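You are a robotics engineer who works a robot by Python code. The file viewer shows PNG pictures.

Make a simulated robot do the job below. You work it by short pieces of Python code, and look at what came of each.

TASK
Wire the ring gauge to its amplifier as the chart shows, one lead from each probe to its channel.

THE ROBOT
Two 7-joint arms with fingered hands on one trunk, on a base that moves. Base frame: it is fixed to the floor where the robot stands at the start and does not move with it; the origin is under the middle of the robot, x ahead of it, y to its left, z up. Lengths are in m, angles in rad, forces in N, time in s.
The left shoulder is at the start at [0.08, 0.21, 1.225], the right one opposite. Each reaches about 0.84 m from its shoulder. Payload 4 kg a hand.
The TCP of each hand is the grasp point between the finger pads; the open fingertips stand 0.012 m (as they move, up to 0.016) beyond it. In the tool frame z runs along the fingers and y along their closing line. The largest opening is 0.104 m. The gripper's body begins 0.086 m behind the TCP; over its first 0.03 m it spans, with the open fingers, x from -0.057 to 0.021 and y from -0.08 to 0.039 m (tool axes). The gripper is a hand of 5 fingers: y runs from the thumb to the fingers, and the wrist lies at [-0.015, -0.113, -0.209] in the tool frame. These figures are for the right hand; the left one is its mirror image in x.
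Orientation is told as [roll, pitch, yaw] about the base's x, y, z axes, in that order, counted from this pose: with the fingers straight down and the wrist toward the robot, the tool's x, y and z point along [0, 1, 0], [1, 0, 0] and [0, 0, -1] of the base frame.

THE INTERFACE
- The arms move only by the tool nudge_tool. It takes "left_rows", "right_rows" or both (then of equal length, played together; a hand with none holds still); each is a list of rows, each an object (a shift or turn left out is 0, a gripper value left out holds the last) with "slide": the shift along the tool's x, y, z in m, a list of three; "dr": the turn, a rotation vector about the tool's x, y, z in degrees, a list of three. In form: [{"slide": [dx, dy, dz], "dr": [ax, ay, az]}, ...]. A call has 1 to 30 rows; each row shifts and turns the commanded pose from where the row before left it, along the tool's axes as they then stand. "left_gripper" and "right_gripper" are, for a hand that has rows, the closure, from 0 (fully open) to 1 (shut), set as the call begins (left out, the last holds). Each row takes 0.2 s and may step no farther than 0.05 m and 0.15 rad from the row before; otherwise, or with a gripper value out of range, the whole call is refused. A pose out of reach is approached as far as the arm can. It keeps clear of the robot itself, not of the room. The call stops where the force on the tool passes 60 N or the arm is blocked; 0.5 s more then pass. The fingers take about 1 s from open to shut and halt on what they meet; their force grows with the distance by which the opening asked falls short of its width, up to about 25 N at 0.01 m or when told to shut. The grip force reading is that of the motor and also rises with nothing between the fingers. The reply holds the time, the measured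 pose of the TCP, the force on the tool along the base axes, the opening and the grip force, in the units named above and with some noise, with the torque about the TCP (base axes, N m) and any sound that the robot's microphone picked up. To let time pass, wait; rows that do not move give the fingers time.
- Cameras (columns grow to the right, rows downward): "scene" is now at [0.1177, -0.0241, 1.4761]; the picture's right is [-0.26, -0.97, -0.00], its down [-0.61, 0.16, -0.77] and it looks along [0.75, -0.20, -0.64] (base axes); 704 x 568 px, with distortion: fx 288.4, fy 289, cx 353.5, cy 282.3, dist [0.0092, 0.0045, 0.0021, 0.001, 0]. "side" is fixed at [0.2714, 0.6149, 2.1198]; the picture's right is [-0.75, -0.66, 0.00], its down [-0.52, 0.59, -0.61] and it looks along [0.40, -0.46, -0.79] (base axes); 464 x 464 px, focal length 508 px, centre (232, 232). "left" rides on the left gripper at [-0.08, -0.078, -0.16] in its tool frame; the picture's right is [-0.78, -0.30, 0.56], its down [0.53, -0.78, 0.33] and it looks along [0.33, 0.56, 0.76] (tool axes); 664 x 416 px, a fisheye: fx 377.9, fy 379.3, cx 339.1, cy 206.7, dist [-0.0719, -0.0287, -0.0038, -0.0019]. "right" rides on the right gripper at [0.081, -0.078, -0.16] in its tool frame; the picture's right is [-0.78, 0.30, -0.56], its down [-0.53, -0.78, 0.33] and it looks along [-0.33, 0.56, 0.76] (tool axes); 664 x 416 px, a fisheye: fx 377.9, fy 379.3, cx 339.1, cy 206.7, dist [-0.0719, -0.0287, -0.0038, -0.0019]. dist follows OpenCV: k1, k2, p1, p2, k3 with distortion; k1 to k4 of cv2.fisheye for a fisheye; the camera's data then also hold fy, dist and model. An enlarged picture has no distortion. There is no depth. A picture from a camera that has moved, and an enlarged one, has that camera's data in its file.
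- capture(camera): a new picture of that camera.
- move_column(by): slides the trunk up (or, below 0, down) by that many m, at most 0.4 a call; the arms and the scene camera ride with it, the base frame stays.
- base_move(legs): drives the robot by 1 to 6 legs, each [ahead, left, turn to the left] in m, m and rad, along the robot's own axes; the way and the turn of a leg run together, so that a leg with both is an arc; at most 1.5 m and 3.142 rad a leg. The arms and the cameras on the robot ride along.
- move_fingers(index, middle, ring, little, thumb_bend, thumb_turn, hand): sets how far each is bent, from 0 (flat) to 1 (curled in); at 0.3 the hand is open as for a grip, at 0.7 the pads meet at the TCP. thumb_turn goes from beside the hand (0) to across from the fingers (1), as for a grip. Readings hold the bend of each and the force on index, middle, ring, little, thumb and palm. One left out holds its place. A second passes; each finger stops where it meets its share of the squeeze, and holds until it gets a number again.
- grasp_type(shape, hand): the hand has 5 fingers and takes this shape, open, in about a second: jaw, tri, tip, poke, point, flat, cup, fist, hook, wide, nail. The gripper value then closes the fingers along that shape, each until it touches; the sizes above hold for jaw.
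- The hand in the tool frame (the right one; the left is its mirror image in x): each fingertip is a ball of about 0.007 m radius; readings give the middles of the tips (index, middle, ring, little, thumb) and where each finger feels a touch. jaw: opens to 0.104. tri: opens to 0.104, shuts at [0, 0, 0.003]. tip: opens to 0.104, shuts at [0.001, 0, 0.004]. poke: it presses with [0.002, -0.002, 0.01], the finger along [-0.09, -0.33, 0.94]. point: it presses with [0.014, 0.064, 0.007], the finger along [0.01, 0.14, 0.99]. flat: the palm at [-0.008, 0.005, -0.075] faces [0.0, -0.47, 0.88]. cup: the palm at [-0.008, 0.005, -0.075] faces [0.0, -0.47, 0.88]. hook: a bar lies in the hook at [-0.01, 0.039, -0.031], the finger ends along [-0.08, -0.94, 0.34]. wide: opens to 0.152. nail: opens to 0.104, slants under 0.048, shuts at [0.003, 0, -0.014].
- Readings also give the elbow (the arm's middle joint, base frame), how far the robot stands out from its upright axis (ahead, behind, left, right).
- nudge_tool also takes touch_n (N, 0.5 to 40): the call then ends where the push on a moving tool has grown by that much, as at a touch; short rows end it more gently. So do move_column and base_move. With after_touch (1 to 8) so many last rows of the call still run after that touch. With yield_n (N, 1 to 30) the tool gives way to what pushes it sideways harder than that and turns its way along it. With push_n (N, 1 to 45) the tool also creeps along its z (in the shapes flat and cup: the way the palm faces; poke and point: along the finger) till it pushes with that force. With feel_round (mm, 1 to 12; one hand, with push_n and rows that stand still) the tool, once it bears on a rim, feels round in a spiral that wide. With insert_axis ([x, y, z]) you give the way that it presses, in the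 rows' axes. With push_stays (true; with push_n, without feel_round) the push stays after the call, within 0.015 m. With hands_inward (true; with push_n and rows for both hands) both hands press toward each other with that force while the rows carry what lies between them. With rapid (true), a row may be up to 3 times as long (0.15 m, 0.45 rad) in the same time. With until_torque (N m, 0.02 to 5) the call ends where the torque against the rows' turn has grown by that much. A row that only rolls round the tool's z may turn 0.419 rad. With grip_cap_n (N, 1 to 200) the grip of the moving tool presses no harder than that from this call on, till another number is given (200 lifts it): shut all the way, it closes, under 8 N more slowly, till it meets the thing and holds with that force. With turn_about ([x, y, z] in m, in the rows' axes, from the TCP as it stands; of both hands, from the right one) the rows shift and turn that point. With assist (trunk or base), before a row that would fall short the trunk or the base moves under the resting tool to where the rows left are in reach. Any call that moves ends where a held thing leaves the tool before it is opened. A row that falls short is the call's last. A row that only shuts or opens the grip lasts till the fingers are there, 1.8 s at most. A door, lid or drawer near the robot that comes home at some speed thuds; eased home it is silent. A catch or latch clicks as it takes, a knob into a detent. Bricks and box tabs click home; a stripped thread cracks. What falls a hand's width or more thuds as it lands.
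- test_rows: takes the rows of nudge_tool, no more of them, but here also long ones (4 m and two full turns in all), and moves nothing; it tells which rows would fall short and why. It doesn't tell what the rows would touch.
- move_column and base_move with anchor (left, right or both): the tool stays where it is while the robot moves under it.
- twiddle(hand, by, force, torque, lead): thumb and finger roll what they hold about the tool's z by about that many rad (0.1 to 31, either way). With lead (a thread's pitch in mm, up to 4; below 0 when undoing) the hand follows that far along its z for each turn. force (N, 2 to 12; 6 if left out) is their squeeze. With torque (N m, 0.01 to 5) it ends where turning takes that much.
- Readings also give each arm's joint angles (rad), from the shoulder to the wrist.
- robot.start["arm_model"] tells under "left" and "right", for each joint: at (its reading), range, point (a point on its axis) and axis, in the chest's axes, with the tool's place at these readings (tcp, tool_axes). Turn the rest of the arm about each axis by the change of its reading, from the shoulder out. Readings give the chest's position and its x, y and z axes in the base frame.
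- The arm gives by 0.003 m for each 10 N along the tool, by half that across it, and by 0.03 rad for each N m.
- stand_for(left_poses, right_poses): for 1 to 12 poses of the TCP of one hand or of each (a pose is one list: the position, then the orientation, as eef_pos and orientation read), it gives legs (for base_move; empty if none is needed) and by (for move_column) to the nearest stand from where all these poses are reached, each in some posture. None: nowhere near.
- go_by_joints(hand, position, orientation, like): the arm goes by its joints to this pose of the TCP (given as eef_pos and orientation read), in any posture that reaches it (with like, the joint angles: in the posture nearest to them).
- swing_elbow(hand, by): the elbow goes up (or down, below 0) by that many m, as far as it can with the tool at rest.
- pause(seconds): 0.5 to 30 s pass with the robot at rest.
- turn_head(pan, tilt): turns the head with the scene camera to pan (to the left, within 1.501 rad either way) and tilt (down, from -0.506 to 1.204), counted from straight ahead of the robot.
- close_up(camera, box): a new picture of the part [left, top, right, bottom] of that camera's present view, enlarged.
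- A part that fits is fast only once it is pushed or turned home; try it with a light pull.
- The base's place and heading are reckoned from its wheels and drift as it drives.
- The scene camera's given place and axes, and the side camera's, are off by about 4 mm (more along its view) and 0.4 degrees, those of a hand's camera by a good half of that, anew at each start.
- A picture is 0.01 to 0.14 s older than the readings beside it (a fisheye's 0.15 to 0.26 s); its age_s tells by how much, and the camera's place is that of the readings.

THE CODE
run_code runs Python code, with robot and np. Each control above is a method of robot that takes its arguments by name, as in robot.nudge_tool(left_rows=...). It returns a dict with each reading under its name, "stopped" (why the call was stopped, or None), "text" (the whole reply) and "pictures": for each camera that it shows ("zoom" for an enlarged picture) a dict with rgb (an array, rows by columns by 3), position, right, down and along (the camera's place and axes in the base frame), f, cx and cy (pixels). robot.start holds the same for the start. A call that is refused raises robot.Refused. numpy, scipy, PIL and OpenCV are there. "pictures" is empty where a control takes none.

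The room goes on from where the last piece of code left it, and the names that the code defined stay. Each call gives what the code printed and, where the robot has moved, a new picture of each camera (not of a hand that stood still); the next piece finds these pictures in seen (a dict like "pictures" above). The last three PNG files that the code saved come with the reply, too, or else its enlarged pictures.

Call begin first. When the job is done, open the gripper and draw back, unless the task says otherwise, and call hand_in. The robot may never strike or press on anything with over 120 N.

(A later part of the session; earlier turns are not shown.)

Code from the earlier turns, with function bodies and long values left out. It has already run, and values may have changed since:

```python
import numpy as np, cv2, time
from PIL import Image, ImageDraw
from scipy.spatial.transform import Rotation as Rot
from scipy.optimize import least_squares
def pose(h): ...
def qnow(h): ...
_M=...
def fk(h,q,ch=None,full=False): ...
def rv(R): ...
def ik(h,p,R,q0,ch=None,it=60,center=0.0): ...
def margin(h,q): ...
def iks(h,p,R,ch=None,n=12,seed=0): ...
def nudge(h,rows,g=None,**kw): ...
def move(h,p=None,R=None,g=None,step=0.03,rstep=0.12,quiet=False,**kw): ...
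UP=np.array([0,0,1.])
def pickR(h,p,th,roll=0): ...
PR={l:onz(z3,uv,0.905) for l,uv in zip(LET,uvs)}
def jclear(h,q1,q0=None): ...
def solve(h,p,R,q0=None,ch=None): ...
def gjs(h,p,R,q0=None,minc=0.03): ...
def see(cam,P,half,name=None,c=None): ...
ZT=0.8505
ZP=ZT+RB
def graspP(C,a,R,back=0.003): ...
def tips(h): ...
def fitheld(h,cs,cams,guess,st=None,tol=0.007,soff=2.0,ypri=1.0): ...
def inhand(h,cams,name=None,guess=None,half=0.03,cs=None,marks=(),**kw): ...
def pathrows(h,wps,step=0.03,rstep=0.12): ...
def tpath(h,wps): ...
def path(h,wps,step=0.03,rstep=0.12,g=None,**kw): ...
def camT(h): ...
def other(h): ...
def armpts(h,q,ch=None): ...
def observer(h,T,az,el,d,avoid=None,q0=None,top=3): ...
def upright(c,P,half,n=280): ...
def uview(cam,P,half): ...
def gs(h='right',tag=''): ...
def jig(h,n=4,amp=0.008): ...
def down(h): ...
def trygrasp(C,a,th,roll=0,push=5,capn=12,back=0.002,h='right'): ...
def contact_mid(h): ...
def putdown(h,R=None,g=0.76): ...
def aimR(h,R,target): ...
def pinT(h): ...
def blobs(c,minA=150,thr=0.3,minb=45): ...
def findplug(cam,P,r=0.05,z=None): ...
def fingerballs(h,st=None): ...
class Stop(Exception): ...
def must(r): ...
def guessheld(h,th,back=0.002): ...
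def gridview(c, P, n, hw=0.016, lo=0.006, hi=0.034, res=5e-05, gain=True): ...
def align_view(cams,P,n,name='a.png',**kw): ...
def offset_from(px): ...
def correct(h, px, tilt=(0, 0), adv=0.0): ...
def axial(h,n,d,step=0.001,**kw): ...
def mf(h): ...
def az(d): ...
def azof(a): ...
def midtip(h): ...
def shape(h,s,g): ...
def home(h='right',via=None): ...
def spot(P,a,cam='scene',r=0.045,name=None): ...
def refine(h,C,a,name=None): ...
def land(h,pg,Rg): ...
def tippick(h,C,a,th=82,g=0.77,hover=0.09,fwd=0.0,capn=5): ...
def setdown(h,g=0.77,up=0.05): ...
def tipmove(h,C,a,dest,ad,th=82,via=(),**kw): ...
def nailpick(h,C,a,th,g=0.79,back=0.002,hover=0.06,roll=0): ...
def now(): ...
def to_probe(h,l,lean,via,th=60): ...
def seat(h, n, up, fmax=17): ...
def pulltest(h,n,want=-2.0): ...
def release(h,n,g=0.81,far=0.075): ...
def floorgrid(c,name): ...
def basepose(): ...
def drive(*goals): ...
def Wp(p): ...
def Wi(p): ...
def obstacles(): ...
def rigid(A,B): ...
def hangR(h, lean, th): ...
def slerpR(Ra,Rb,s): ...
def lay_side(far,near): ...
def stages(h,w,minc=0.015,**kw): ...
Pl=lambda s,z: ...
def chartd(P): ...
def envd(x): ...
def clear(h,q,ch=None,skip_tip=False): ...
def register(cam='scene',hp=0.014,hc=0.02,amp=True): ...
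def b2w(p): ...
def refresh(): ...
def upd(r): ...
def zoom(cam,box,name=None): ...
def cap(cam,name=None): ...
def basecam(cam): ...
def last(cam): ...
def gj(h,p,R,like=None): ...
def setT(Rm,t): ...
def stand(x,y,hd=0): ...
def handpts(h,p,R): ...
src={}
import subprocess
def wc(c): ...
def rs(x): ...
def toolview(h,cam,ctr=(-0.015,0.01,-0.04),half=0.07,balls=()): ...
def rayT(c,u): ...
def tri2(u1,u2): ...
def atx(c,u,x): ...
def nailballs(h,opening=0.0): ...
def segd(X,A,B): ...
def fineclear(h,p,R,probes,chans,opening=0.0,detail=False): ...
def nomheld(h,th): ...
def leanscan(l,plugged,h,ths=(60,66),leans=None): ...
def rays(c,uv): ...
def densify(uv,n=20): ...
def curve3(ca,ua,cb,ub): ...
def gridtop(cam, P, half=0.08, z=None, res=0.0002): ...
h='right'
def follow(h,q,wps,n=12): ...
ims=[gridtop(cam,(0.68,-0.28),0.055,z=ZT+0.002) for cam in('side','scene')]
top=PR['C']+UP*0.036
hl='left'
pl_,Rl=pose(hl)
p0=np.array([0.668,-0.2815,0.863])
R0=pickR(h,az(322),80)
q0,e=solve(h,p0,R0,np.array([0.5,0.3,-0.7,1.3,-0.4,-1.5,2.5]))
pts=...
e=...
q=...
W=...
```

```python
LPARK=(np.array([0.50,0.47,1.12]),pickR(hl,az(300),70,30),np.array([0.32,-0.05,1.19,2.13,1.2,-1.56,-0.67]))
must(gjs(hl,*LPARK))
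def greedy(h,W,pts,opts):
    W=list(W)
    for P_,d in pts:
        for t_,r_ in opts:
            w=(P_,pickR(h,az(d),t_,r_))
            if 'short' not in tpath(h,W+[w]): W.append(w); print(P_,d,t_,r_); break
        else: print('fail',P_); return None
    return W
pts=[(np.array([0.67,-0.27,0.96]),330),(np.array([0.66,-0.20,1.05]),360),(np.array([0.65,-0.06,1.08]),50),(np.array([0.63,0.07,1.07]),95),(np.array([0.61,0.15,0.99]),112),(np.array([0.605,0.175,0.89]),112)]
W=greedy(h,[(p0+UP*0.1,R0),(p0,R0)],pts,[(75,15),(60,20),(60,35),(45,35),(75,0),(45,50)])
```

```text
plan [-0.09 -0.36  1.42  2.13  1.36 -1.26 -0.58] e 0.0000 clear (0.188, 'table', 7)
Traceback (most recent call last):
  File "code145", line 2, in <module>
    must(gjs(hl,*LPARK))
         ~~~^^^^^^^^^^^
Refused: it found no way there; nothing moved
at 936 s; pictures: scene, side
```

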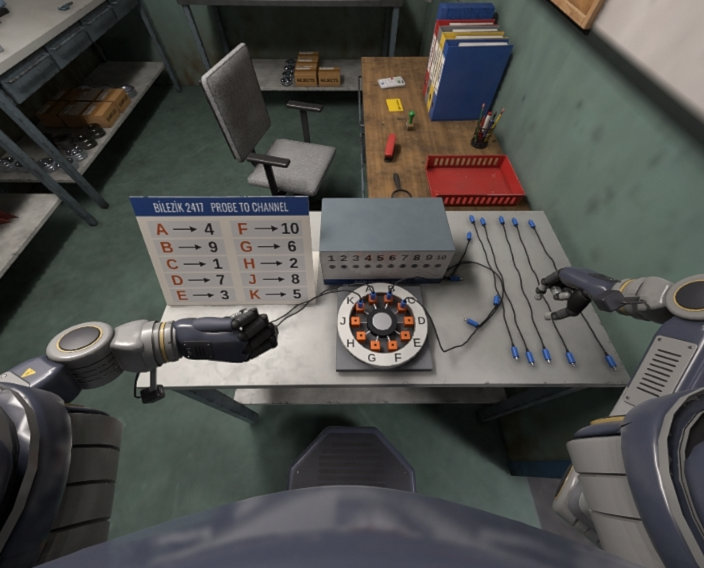

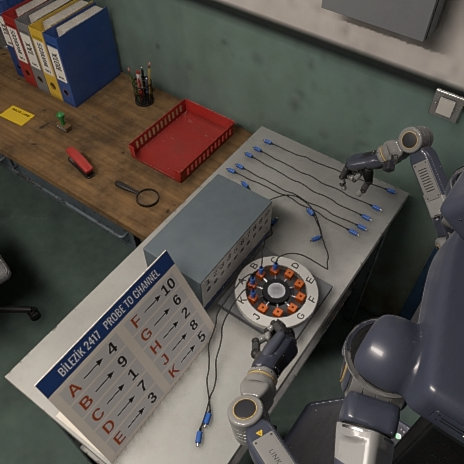

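```python
print(qnow(hl))
for q in ([1.5,1.3,-1.3,2.0,-0.5,0.8,0.1],[1.4,1.0,-1.0,2.0,-0.5,0.5,0.1],[1.5,1.3,-1.5,1.9,-0.5,0.3,0.1],[1.2,0.8,-0.8,2.0,-0.5,0.3,0.1],[1.6,1.2,-1.5,2.0,-0.5,-0.3,0.1]):
    q=np.array(q); P_,R_=fk(hl,q); print(q,np.round(P_,2),np.round(R_[:,2],2),jclear(hl,q))
```

```text
[ 1.862  1.335 -2.192  2.126 -0.529  0.785  0.122]
[ 1.5  1.3 -1.3  2.  -0.5  0.8  0.1] [0.68 0.21 1.38] [ 0.86 -0.45  0.24] (0.227, 'chart', 0)
[ 1.4  1.  -1.   2.  -0.5  0.5  0.1] [0.69 0.29 1.51] [ 0.8  -0.01  0.6 ] (0.217, 'chart', 0)
[ 1.5  1.3 -1.5  1.9 -0.5  0.3  0.1] [0.77 0.31 1.34] [0.98 0.06 0.17] (0.158, 'chart', 0)
[ 1.2  0.8 -0.8  2.  -0.5  0.3  0.1] [0.69 0.34 1.54] [0.74 0.27 0.62] (0.215, 'chart', 0)
[ 1.6  1.2 -1.5  2.  -0.5 -0.3  0.1] [0.76 0.45 1.36] [0.75 0.63 0.21] (0.149, 'chart', 0)
at 936 s; pictures: none, as the robot has not moved
```

```python
q00=qnow(hl)
def cost(q):
    P_,R_=fk(hl,q); return np.r_[(P_-[0.58,0.50,1.15])*20,(q-np.array([1.4,1.0,-1.4,1.9,-0.6,0.7,0.3]))*0.5]
r_=_M[hl]['rng']; q=least_squares(cost,np.clip(q00,r_[:,0]+0.31,r_[:,1]-0.31),bounds=(r_[:,0]+0.3,r_[:,1]-0.3)).x
P_,R_=fk(hl,q); print(np.round(q,2),P_,jclear(hl,q)); LPARK=(P_,R_,q)
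must(gj(hl,*LPARK))
def greedy(h,W,pts,opts):
    W=list(W)
    for P_,d in pts:
        for t_,r_ in opts:
            w=(P_,pickR(h,az(d),t_,r_))
            if 'short' not in tpath(h,W+[w]): W.append(w); print(P_,d,t_,r_); break
        else: print('fail',P_); return None
    return W
pts=[(np.array([0.67,-0.27,0.96]),330),(np.array([0.66,-0.20,1.05]),360),(np.array([0.65,-0.06,1.08]),50),(np.array([0.63,0.07,1.07]),95),(np.array([0.61,0.15,0.99]),112),(np.array([0.605,0.175,0.89]),112)]
W=greedy(h,[(p0+UP*0.1,R0),(p0,R0)],pts,[(75,15),(60,20),(60,35),(45,35),(75,0),(45,50)])
```

```text
[ 1.57  1.86 -1.8   1.54 -0.94  1.37  0.42] [0.5822 0.4992 1.1486] (0.213, 'chart', 0)
Traceback (most recent call last):
  File "code147", line 6, in <module>
    must(gj(hl,*LPARK))
         ~~^^^^^^^^^^^
Refused: it found no way there; nothing moved
at 936 s; pictures: scene, side
```

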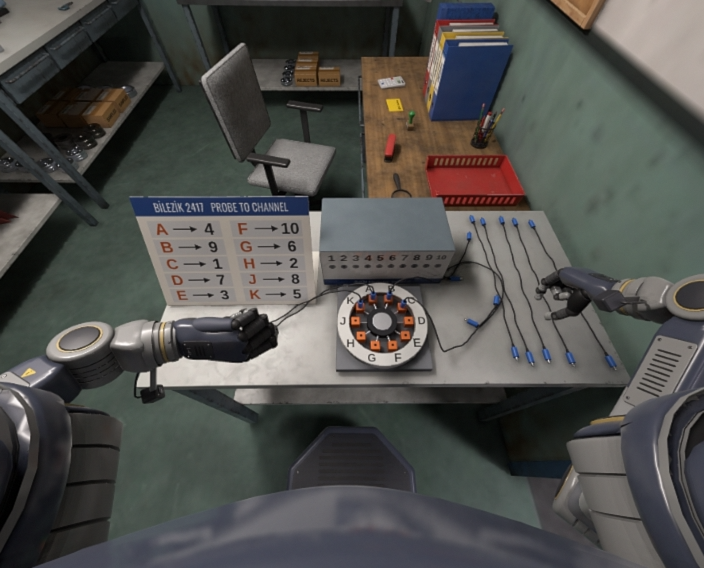

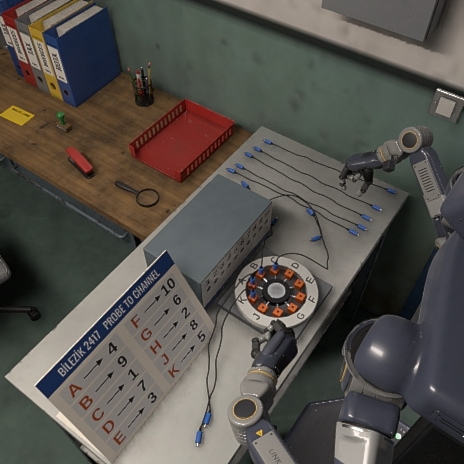

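```python
pl_,Rl=pose(hl); must(path(hl,[(pl_+np.array([0.07,0.02,0.0]),Rl)],step=0.03))
try: must(gj(hl,*LPARK))
except robot.Refused as e:
    print(e); print(path(hl,[(LPARK[0],LPARK[1])],step=0.04))
```

```text
left at [0.547  0.1614 1.0505] err mm 107.6 F [ 0.2   0.02 -0.9 ] gap 0.008 q [ 1.79  1.22 -2.4   1.99 -0.49  0.7  -0.12] stop: None
it found no way there; nothing moved
NOT MOVED: left hand would fall short: row 1 (row 1: joint 1, 3 at its end (1 is at the shoulder); short by 0.295 m and 1.449 rad; another posture of the arm reaches the last pose; with assist the robot looks for a place from which the rows are in reach)
None
at 937 s; pictures: scene, left, side
```

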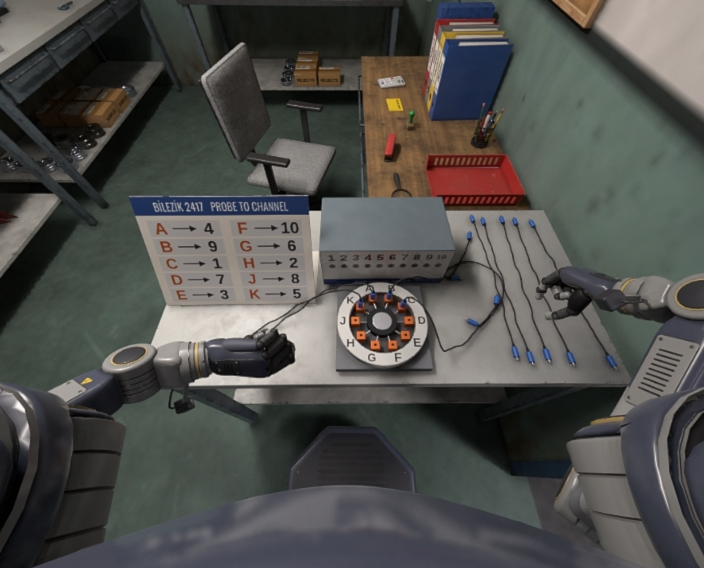

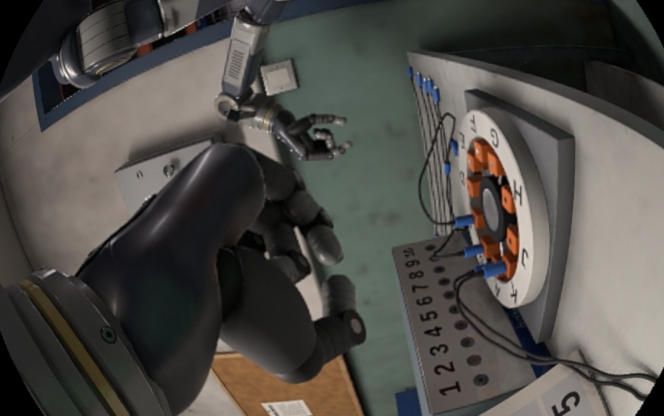

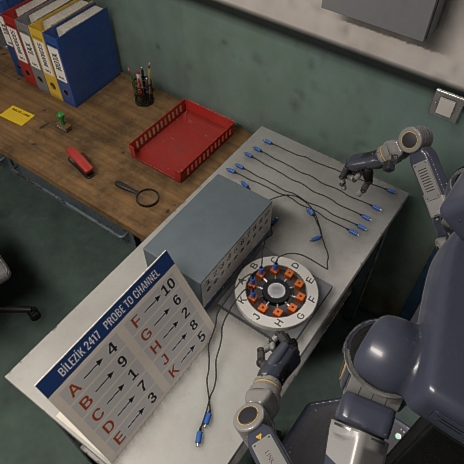

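```python
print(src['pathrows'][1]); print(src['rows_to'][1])
r=upd(robot.pause(seconds=0.5)); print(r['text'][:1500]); print(pose(hl),pl_,Rl)
```

```text
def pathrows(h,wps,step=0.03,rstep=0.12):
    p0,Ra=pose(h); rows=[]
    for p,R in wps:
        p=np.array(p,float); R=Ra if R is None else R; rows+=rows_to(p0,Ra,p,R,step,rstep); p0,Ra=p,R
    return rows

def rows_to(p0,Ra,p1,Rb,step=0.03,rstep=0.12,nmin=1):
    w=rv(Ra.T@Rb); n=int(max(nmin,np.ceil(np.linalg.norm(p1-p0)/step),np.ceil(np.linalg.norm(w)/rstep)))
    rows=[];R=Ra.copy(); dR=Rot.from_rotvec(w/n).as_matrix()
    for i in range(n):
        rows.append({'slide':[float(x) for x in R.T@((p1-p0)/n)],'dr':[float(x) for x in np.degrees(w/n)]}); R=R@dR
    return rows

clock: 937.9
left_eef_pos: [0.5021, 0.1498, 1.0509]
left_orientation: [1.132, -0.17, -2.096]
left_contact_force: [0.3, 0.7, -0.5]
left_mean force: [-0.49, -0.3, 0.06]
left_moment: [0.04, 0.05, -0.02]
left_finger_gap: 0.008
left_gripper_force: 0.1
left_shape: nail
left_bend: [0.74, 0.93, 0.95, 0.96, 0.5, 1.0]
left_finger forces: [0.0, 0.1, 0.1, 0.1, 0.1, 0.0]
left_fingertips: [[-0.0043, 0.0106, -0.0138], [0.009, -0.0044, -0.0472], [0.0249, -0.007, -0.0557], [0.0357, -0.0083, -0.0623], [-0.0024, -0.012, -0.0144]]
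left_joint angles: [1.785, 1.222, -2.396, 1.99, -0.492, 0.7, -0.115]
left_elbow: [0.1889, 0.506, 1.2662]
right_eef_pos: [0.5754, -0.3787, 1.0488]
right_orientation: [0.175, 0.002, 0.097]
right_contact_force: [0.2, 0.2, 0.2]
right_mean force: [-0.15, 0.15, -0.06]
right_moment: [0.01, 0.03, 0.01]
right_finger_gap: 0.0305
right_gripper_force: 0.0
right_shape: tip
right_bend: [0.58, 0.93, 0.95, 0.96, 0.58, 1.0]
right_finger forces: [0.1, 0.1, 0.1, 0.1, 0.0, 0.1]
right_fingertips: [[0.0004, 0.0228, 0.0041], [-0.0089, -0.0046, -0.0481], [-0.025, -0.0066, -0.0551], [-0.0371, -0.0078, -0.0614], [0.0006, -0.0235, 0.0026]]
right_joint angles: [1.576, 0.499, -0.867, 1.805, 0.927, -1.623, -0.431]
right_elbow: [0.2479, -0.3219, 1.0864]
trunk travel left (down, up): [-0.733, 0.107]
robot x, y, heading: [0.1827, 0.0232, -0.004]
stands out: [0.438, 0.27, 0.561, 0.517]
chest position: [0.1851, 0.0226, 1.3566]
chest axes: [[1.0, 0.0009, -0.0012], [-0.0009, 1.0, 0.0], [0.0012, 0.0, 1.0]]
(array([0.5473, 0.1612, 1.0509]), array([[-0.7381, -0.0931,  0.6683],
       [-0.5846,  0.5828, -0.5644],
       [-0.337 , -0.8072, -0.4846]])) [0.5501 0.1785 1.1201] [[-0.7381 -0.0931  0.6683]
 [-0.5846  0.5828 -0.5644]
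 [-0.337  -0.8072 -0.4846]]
at 938 s; pictures: scene, side
```

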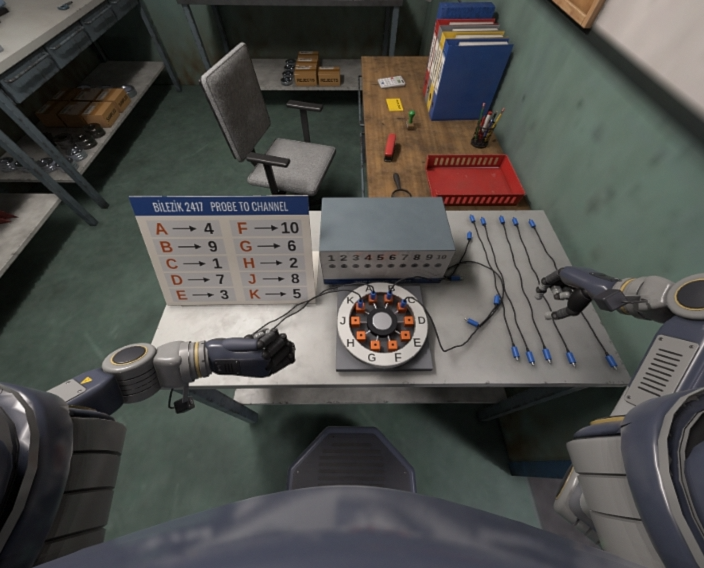

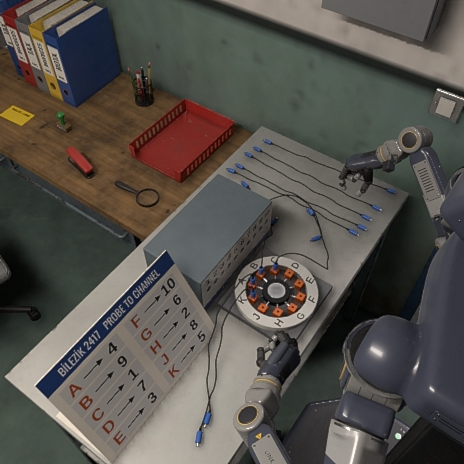

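```python
print(subprocess.run("grep -n -E '^[A-Za-z_][A-Za-z_0-9,]* *=' lib*.py | cut -c1-150",shell=True,capture_output=True,text=True).stdout)
import types,builtins
used=set()
def names(co):
    s=set(co.co_names)
    for k in co.co_consts:
        if isinstance(k,types.CodeType): s|=names(k)
    return s
for n,f in list(globals().items()):
    if isinstance(f,types.FunctionType) and n in src: used|=names(f.__code__)
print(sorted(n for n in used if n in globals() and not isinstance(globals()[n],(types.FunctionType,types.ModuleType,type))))
print([n for n in src if not isinstance(globals().get(n),types.FunctionType)])
```

```text
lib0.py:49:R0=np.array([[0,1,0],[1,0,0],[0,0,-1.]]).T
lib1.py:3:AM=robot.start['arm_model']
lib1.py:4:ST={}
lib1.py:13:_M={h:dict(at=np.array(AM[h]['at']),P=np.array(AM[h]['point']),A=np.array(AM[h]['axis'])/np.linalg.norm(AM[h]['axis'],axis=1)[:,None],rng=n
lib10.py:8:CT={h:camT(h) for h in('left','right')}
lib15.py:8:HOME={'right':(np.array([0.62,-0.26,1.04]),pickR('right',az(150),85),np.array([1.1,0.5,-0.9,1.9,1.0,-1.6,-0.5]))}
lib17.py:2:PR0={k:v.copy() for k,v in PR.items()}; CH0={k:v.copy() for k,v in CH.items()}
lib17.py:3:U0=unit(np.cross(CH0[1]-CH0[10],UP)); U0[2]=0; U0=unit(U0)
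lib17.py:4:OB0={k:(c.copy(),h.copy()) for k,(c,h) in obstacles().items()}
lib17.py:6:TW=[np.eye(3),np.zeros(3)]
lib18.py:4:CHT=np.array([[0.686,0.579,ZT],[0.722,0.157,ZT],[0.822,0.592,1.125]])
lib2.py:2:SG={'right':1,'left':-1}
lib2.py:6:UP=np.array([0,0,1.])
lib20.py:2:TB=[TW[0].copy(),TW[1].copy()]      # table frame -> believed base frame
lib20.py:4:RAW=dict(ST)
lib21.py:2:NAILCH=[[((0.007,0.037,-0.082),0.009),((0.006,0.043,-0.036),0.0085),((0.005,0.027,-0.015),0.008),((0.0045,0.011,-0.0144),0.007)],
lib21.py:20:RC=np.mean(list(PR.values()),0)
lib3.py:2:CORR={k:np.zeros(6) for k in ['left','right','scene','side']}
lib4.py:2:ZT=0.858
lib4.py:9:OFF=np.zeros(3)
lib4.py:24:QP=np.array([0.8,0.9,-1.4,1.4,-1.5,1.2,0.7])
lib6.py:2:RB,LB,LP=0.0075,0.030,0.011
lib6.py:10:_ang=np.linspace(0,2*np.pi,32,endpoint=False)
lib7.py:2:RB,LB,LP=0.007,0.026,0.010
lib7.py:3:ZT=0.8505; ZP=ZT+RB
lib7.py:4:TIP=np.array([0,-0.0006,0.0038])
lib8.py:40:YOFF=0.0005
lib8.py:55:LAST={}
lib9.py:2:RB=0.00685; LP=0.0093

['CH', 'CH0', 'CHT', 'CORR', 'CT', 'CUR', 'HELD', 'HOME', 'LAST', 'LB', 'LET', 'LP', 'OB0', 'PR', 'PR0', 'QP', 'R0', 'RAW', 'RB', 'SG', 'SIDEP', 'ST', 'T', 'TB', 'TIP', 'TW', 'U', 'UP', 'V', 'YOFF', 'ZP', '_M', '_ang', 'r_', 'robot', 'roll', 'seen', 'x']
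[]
at 938 s; pictures: none, as the robot has not moved
```

```python
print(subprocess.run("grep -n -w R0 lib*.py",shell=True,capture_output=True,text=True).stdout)
_RZ=np.array([[0,1,0],[1,0,0],[0,0,-1.]]).T; R0=_RZ.copy()
for f in ('o2R','R2o'): exec(src[f][1].replace('R0','_RZ'))
refresh()
for hh in('left','right'):
    a_,b_=fk(hh,qnow(hh)); print(hh,np.linalg.norm(a_-pose(hh)[0]),np.degrees(np.linalg.norm(rv(b_.T@pose(hh)[1]))))
```

```text
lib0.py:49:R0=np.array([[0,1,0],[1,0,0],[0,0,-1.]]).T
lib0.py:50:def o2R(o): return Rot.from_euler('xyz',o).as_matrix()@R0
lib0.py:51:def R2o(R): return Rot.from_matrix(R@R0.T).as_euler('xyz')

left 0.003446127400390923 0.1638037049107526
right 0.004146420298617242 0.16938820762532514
at 938 s; pictures: none, as the robot has not moved
```

```python
print(jclear(hl,LPARK[2])); must(gj(hl,*LPARK))
def greedy(h,W,pts,opts):
    W=list(W)
    for P_,d in pts:
        for t_,ro in opts:
            w=(P_,pickR(h,az(d),t_,ro))
            if 'short' not in tpath(h,W+[w]): W.append(w); print(P_,d,t_,ro); break
        else: print('fail',P_); return None
    return W
pe0=np.array([0.668,-0.2815,0.863]); Re0=pickR(h,az(322),80)
pts=[(np.array([0.67,-0.27,0.96]),330),(np.array([0.66,-0.20,1.05]),360),(np.array([0.65,-0.06,1.08]),50),(np.array([0.63,0.07,1.07]),95),(np.array([0.61,0.15,0.99]),112),(np.array([0.605,0.175,0.89]),112)]
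Wy=greedy(h,[(pe0+UP*0.12,pickR(h,az(30),80)),(pe0+UP*0.08,Re0),(pe0,Re0)],pts,[(80,0),(75,15),(60,0),(60,20),(60,35),(45,35),(45,50)])
```

```text
(0.165, 'table', 5)
Traceback (most recent call last):
  File "code152", line 1, in <module>
    print(jclear(hl,LPARK[2])); must(gj(hl,*LPARK))
                                     ~~^^^^^^^^^^^
Refused: it found no way there; nothing moved
at 938 s; pictures: scene, side
```

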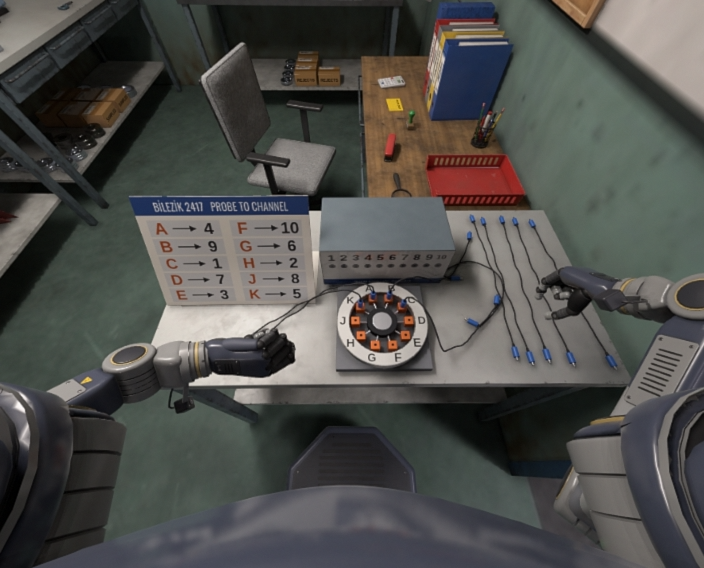

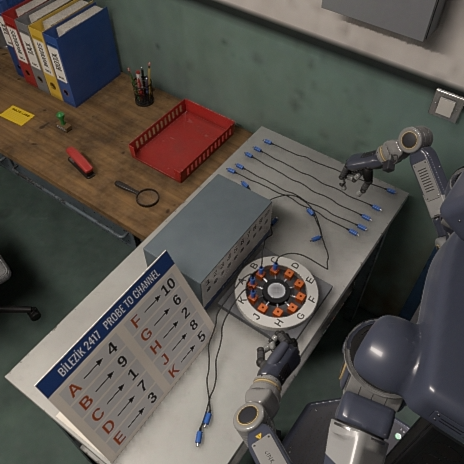

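```python
done=False
for P_ in ([0.54,0.45,1.12],[0.56,0.42,1.10],[0.58,0.40,1.10]):
    for d,t_,ro in [(230,80,0),(250,80,-20),(270,80,-20),(210,70,0),(300,70,-20)]:
        w=[(np.array([0.57,0.25,1.10]),slerpR(pose(hl)[1],pickR(hl,az(d),t_,ro),0.5)),(np.array(P_),pickR(hl,az(d),t_,ro))]
        tt=tpath(hl,w)
        if 'short' not in tt: print(P_,d,t_,ro); stages(hl,w,step=0.04,rstep=0.14); done=True; break
    if done: break
LPARK=(*pose(hl),qnow(hl))
```

```text
at 938 s; pictures: scene, side
```

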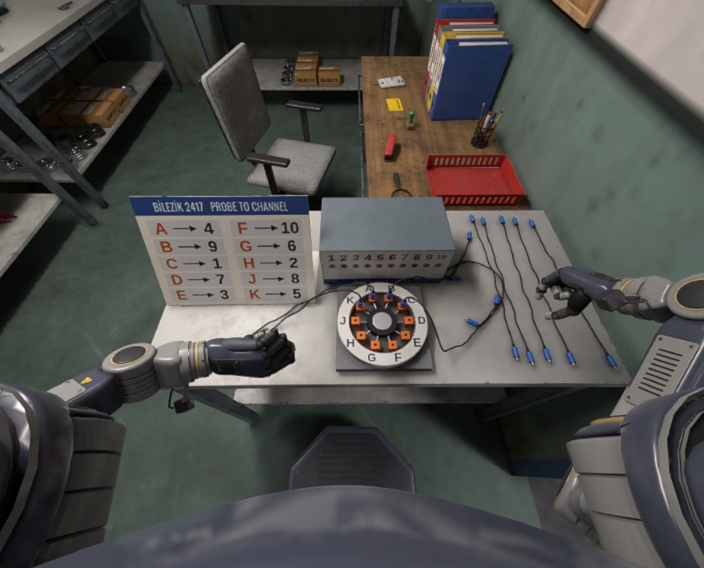

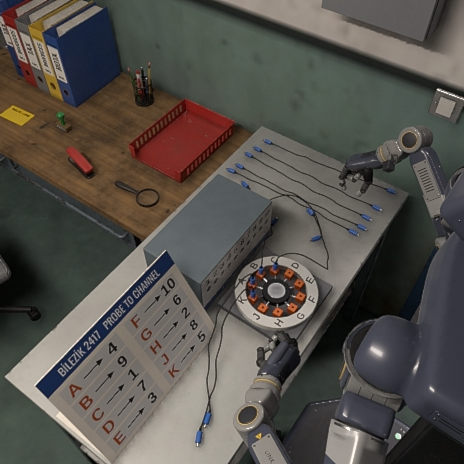

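```python
print(tt)
Rpk=np.array([[0.4999,0.8651,-0.0425],[0.8614,-0.5017,-0.0792],[-0.0899,0.003,-0.9959]]); Rpk=Rot.from_matrix(Rpk).as_matrix()
ok=False
for P_,R_,q_ in [([0.52,0.45,1.06],Rpk,[1.6,0.64,-0.75,1.8,1.27,-1.9,-0.9]),([0.45,0.25,1.05],pickR(hl,az(201),58),[1.47,1.58,-2.13,1.92,-0.82,1.1,2.06])]:
    try:
        r=gjs(hl,np.array(P_),R_,np.array(q_))
        if r: ok=True; break
    except robot.Refused as e: print(e)
```

```text
left hand would fall short: row 2 (row 2: the arm would meet the robot's body; short by 0.12 m and 1.134 rad; another posture of the arm reaches the last pose; with assist the robot looks for a place from which the rows are in reach)
plan [ 1.62  0.53 -0.71  1.76  1.11 -1.96 -0.99] e 0.0000 clear (0.076, 'chart', 0)
left gj [0.5194 0.4495 1.0601] q [ 1.63  0.52 -0.71  1.76  1.11 -1.96 -1.  ] elbow [0.27  0.358 1.09 ] stop None
at 943 s; pictures: scene, left, side
```

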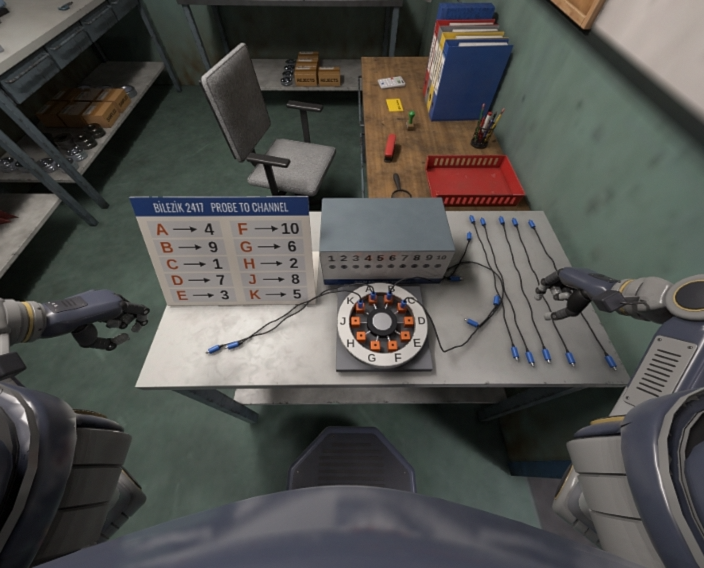

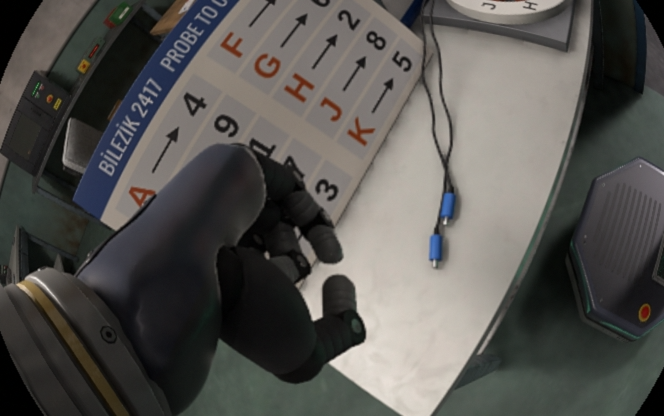

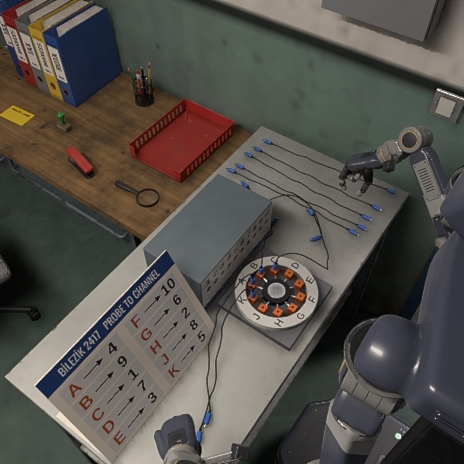

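```python
LPARK=(*pose(hl),qnow(hl))
def greedy(h,W,pts,opts):
    W=list(W)
    for P_,d in pts:
        for t_,ro in opts:
            w=(P_,pickR(h,az(d),t_,ro))
            if 'short' not in tpath(h,W+[w]): W.append(w); print(P_,d,t_,ro); break
        else: print('fail',P_,tpath(h,W+[w])); return None
    return W
pe0=np.array([0.668,-0.2815,0.863]); Re0=pickR(h,az(322),80)
pts=[(np.array([0.67,-0.27,0.96]),330),(np.array([0.66,-0.20,1.05]),360),(np.array([0.65,-0.06,1.08]),50),(np.array([0.63,0.07,1.07]),95),(np.array([0.61,0.15,0.99]),112),(np.array([0.605,0.175,0.89]),112)]
Wy=greedy(h,[(pe0+UP*0.12,pickR(h,az(30),80)),(pe0+UP*0.08,Re0),(pe0,Re0)],pts,[(80,0),(75,15),(60,0),(60,20),(60,35),(45,35),(45,50)])
```

```text
[ 0.67 -0.27  0.96] 330 80 0
[ 0.66 -0.2   1.05] 360 80 0
[ 0.65 -0.06  1.08] 50 80 0
[0.63 0.07 1.07] 95 80 0
[0.61 0.15 0.99] 112 80 0
[0.605 0.175 0.89 ] 112 80 0
at 943 s; pictures: scene, side
```

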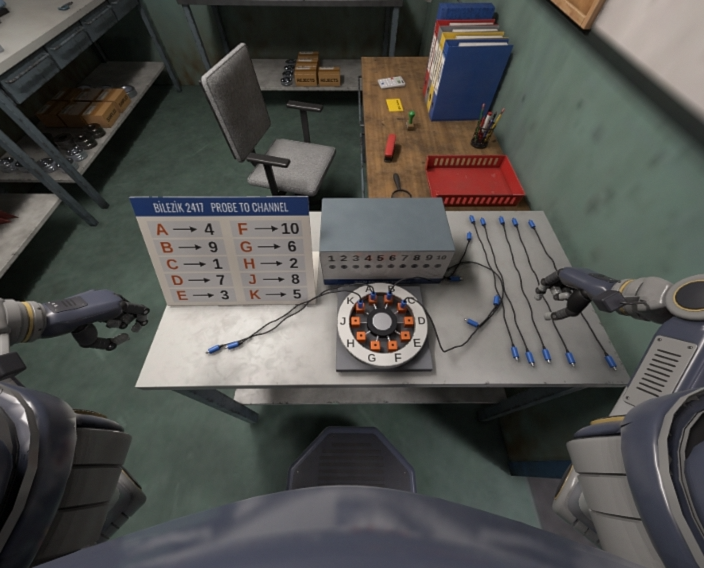

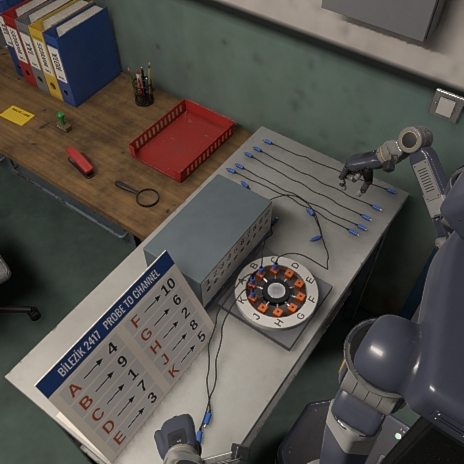

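```python
shape(h,'tip',0.8); m=midtip(h); pe0=np.array([0.667,-0.2805,ZT+0.0085])-Re0@m
stages(h,[(pe0+UP*0.12,pickR(h,az(30),80)),(pe0+UP*0.08,Re0),(pe0+UP*0.025,Re0)],step=0.035,rstep=0.14)
must(move(h,pe0,Re0,step=0.006,touch_n=3))
nudge(h,[{}]*3,g=1.0,grip_cap_n=5); gs(h)
must(path(h,[(pe0+UP*0.03,Re0),(np.array([0.665,-0.27,0.97]),pickR(h,az(330),80)),(np.array([0.655,-0.21,1.07]),pickR(h,az(355),80))],step=0.012,touch_n=3))
```

```text
right at [ 0.6654 -0.2802  0.9825] err mm 1.5 F [-0.03  0.4   0.2 ] gap 0.0197 q [ 1.48 -0.28 -1.15  2.02 -0.56 -1.29  0.74] stop: None
   clear (0.162, 'table', 2)
right at [ 0.6643 -0.2804  0.9403] err mm 1.0 F [ 0.06 -0.8   0.1 ] gap 0.0197 q [-0.68  0.4   0.9   1.48 -0.98 -1.87  1.98] stop: None
   clear (0.109, 'amp', 4)
right at [ 0.6644 -0.2801  0.8851] err mm 1.1 F [ 0.04 -0.5  -0.5 ] gap 0.0197 q [-0.68  0.36  0.92  1.33 -0.93 -1.75  2.12] stop: None
   clear (0.065, 'table', 2)
right at [ 0.6642 -0.2813  0.8627] err mm 2.0 deg 0.3 F [-0.31  0.08  1.3 ] stop: None
 gap 0.0 f [0.0, 0.0, 0.1, 0.0, 0.7, 0.0] tips [0.0029 0.0037 0.0042] [ 0.0006 -0.0075  0.0039] touch [None, None, None, None, [-0.0055, -0.0091, 0.0107]] 
right at [ 0.6575 -0.2089  1.069 ] err mm 2.9 F [-0.35  0.57  0.8 ] gap 0.0 q [-1.01  0.47  0.91  1.93 -1.17 -1.95  1.33] stop: None
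at 966 s; pictures: scene, right, side
```

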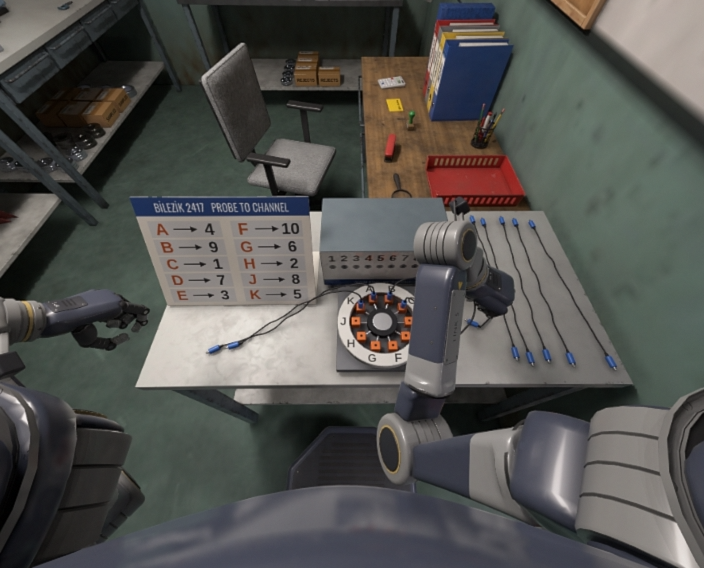

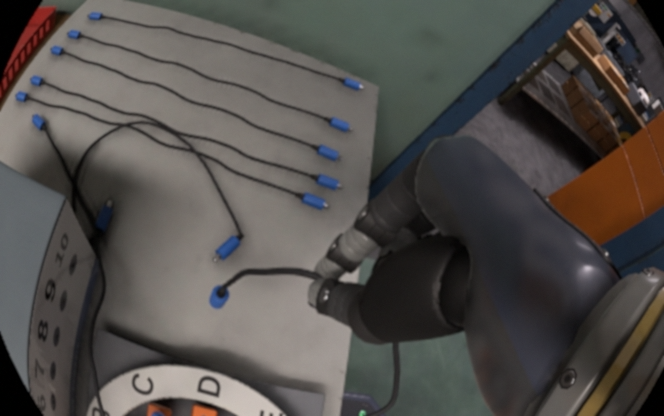

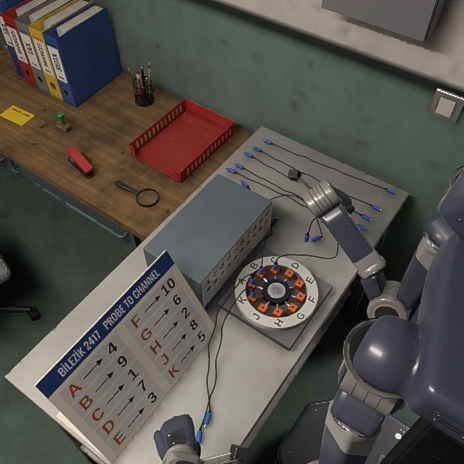

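```python
pts=[(np.array([0.645,-0.16,1.11]),15),(np.array([0.63,-0.05,1.12]),60),(np.array([0.615,0.07,1.11]),100),(np.array([0.61,0.13,1.05]),112)]
Wy=greedy(h,[],pts,[(80,0),(75,15),(60,0),(60,20),(60,35)])
stages(h,Wy,step=0.015,rstep=0.1,touch_n=3)
```

```text
[ 0.645 -0.16   1.11 ] 15 80 0
[ 0.63 -0.05  1.12] 60 80 0
[0.615 0.07  1.11 ] 100 80 0
[0.61 0.13 1.05] 112 80 0
right at [ 0.6425 -0.161   1.1123] err mm 3.5 F [ 0.17  0.41 -1.1 ] gap 0.0 q [-1.35  0.66  1.12  2.1  -1.32 -1.78  0.98] stop: None
   clear (0.236, 'amp', 0)
right at [ 0.6319 -0.0492  1.1196] err mm 2.1 F [0.17 0.41 1.  ] gap 0.0 q [-1.6   0.58  1.1   2.21 -0.98 -1.71  0.55] stop: None
   clear (0.224, 'amp', 0)
right at [0.6136 0.0693 1.1087] err mm 2.0 F [-0.64  0.45  0.1 ] gap 0.0 q [-1.61  0.57  1.03  2.1  -0.58 -1.64  0.18] stop: None
   clear (0.205, 'amp', 2)
right at [0.6118 0.13   1.0491] err mm 2.0 F [0.67 0.36 0.  ] gap 0.0 q [-1.58  0.43  0.93  1.9  -0.37 -1.46  0.24] stop: None
   clear (0.159, 'amp', 2)
at 991 s; pictures: scene, right, side
```

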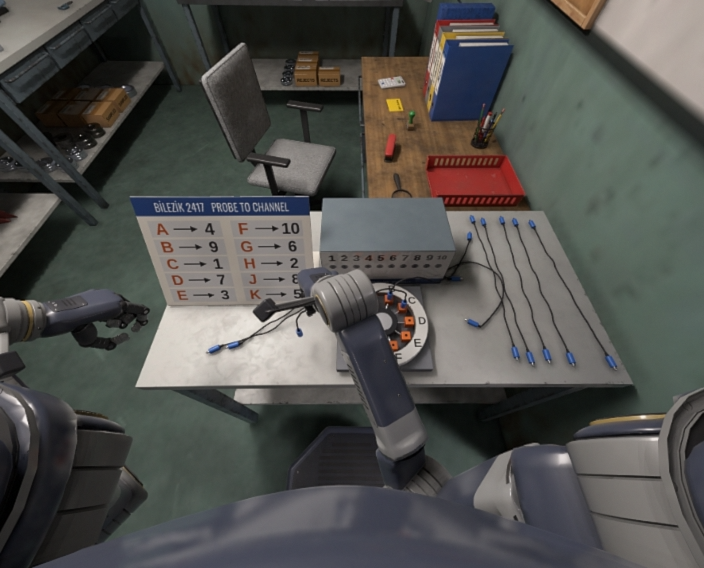

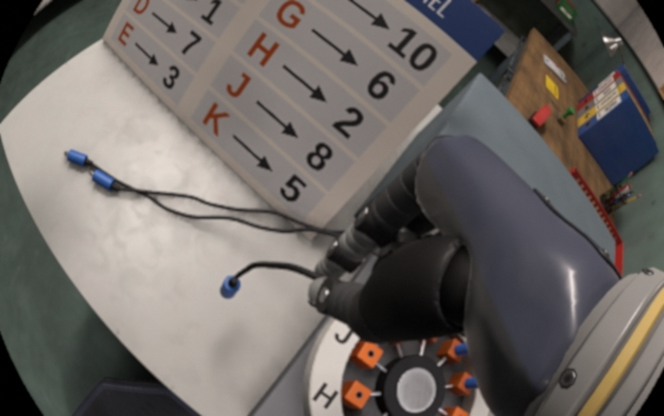

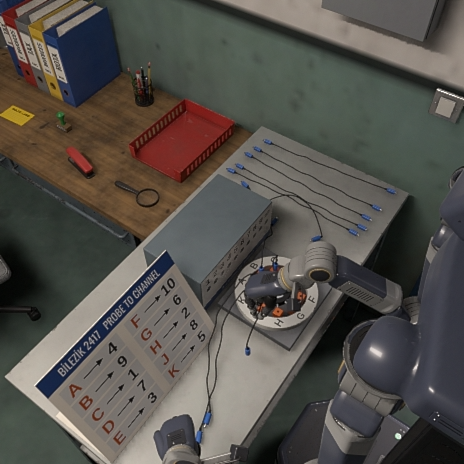

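```python
Rl_=pickR(h,az(112),80)
basecam('side'); basecam('right')
must(path(h,[(np.array([0.603,0.165,1.005]),Rl_),(np.array([0.607,0.155,0.99]),Rl_),(np.array([0.615,0.13,0.965]),Rl_),(np.array([0.612,0.14,0.93]),Rl_)],step=0.008,touch_n=3))
```

```text
right at [0.6105 0.1408 0.9313] err mm 2.2 F [-0.4  -0.03 -0.5 ] gap 0.0 q [-1.56  0.17  0.82  1.64 -0.26 -1.1   0.5 ] stop: None
at 1003 s; pictures: scene, right, side
```

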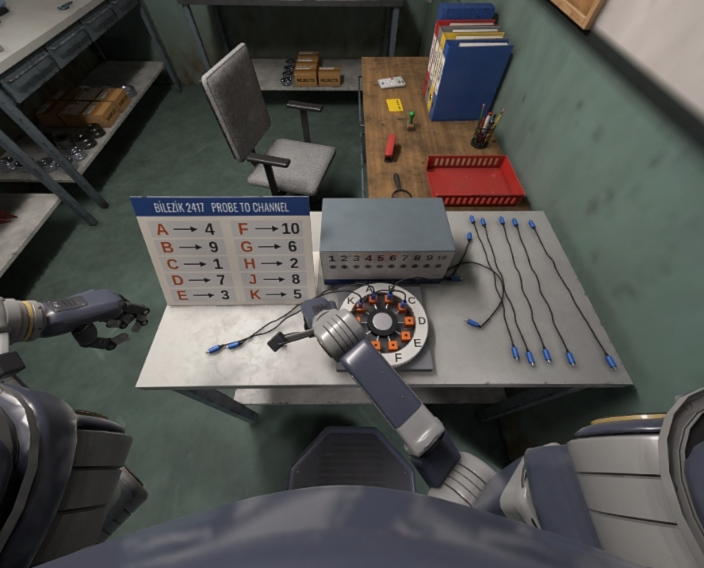

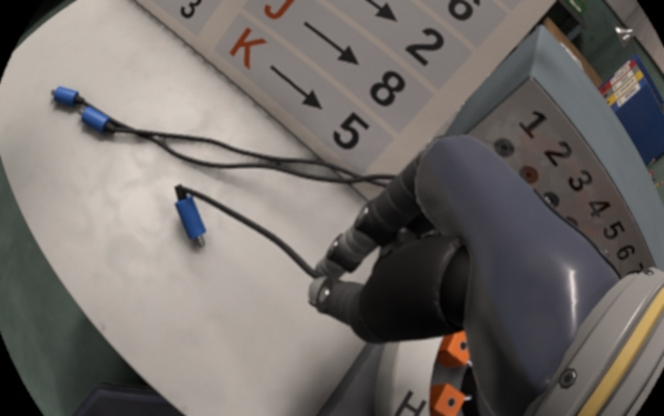

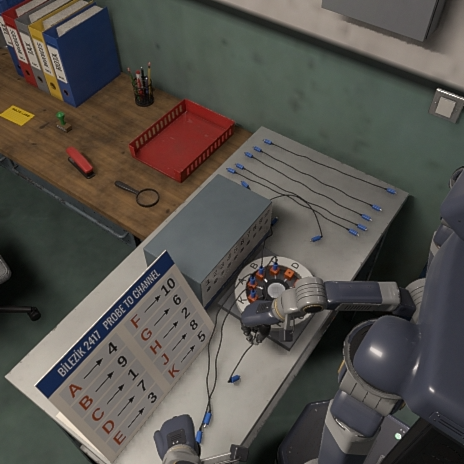

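```python
must(path(h,[(np.array([0.603,0.165,0.89]),Rl_)],step=0.01,touch_n=3))
nudge(h,[{}]*3,g=0.7); p,R=pose(h)
must(path(h,[(p+UP*0.07,R)],step=0.012,touch_n=2))
stages(h,[(np.array([0.60,0.05,1.10]),pickR(h,az(120),80))],step=0.04)
home()
basecam('scene'); c=see('scene',np.array([0.66,0.12,ZT]),0.28,'a.png')
```

```text
right at [0.6032 0.1658 0.8887] err mm 1.5 F [-0.08 -0.31  0.  ] gap 0.0 q [-1.57  0.19  0.79  1.47 -0.33 -0.96  0.6 ] stop: None
right at [0.6037 0.166  0.96  ] err mm 1.9 F [0.3  0.02 0.1 ] gap 0.0306 q [-1.54  0.26  0.76  1.66 -0.33 -1.18  0.51] stop: None
right at [0.6003 0.05   1.0997] err mm 0.4 F [0.56 0.55 0.2 ] gap 0.0306 q [-1.31  0.36  0.84  2.18 -0.1  -1.76 -0.04] stop: None
   clear (0.198, 'amp', 2)
plan [ 1.69  0.84 -1.45  1.83  1.44 -1.5  -0.88] e 0.0000 clear (0.143, 'amp', 0)
right gj [ 0.6208 -0.2598  1.0402] q [ 1.68  0.8  -1.41  1.84  1.4  -1.54 -0.87] elbow [ 0.312 -0.406  1.145] stop None
at 1018 s; pictures: scene, right, side, a.png
```

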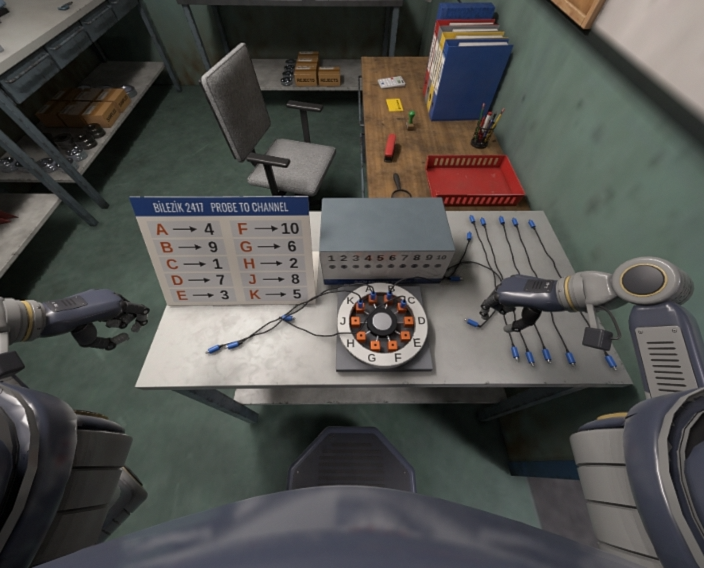

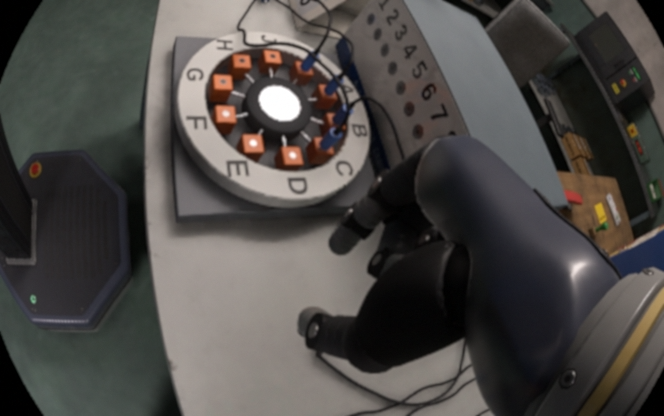

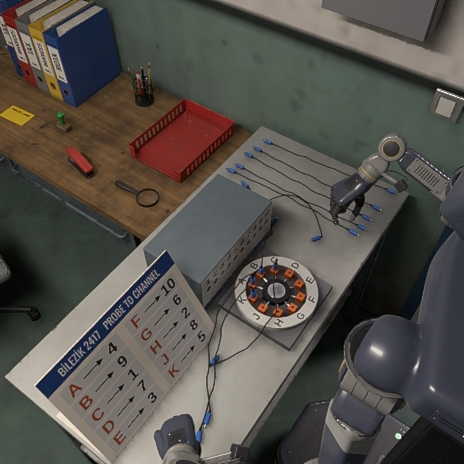

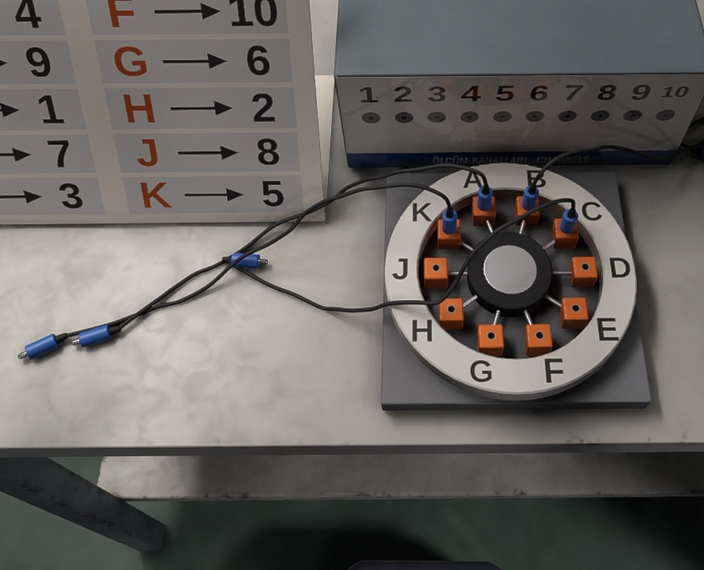

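```python
C,a=spot(np.array([0.703,-0.285,ZP]),az(67),cam='side',r=0.035)
nailpick(h,C,a,58,hover=0.08)
inhand(h,[h],'a.png',th0=60)
```

```text
spot [ 0.7011 -0.2851  0.8575] az 66 [(190, 0.57)] others []
right at [ 0.7013 -0.2813  0.8599] err mm 1.7 F [0.64 0.75 0.6 ] gap 0.022 q [ 1.56 -0.1  -0.76  1.47  0.71 -0.96 -0.4 ] stop: None
refine [ 0.7017 -0.286   0.8574] az 66 [(199, 0.72)] shift mm 1.1
landed tips z 0.8584 0.8592 [0.6, 0.3, 0.0, 0.0, 0.3, 0.0] touch
shut gap 0.0098 f [7.2, 0.1, 0.0, 0.0, 5.7, 0.1] tips [ 0.0038  0.0098 -0.0142] [ 0.0028 -0.0137 -0.0158] touch [[0.0018, 0.0091, -0.0128], None, None, None, [0.0029, -0.0097, -0.0149]] 
lift gap 0.0089 f [5.0, 0.1, 0.0, 0.1, 5.1, 0.0] tips [ 0.0043  0.0114 -0.0142] [ 0.0029 -0.0145 -0.0154] touch [[0.003, 0.006, -0.0137], None, None, None, [0.0042, -0.0079, -0.0142]] 
in hand [ 0.0018 -0.0015 -0.0113] [ 0.8677 -0.011   0.4969] theta 60.2 [(104, 0.61)] offs mm [array([0., 0., 0.])]
at 1031 s; pictures: scene, right, side, a.png
```

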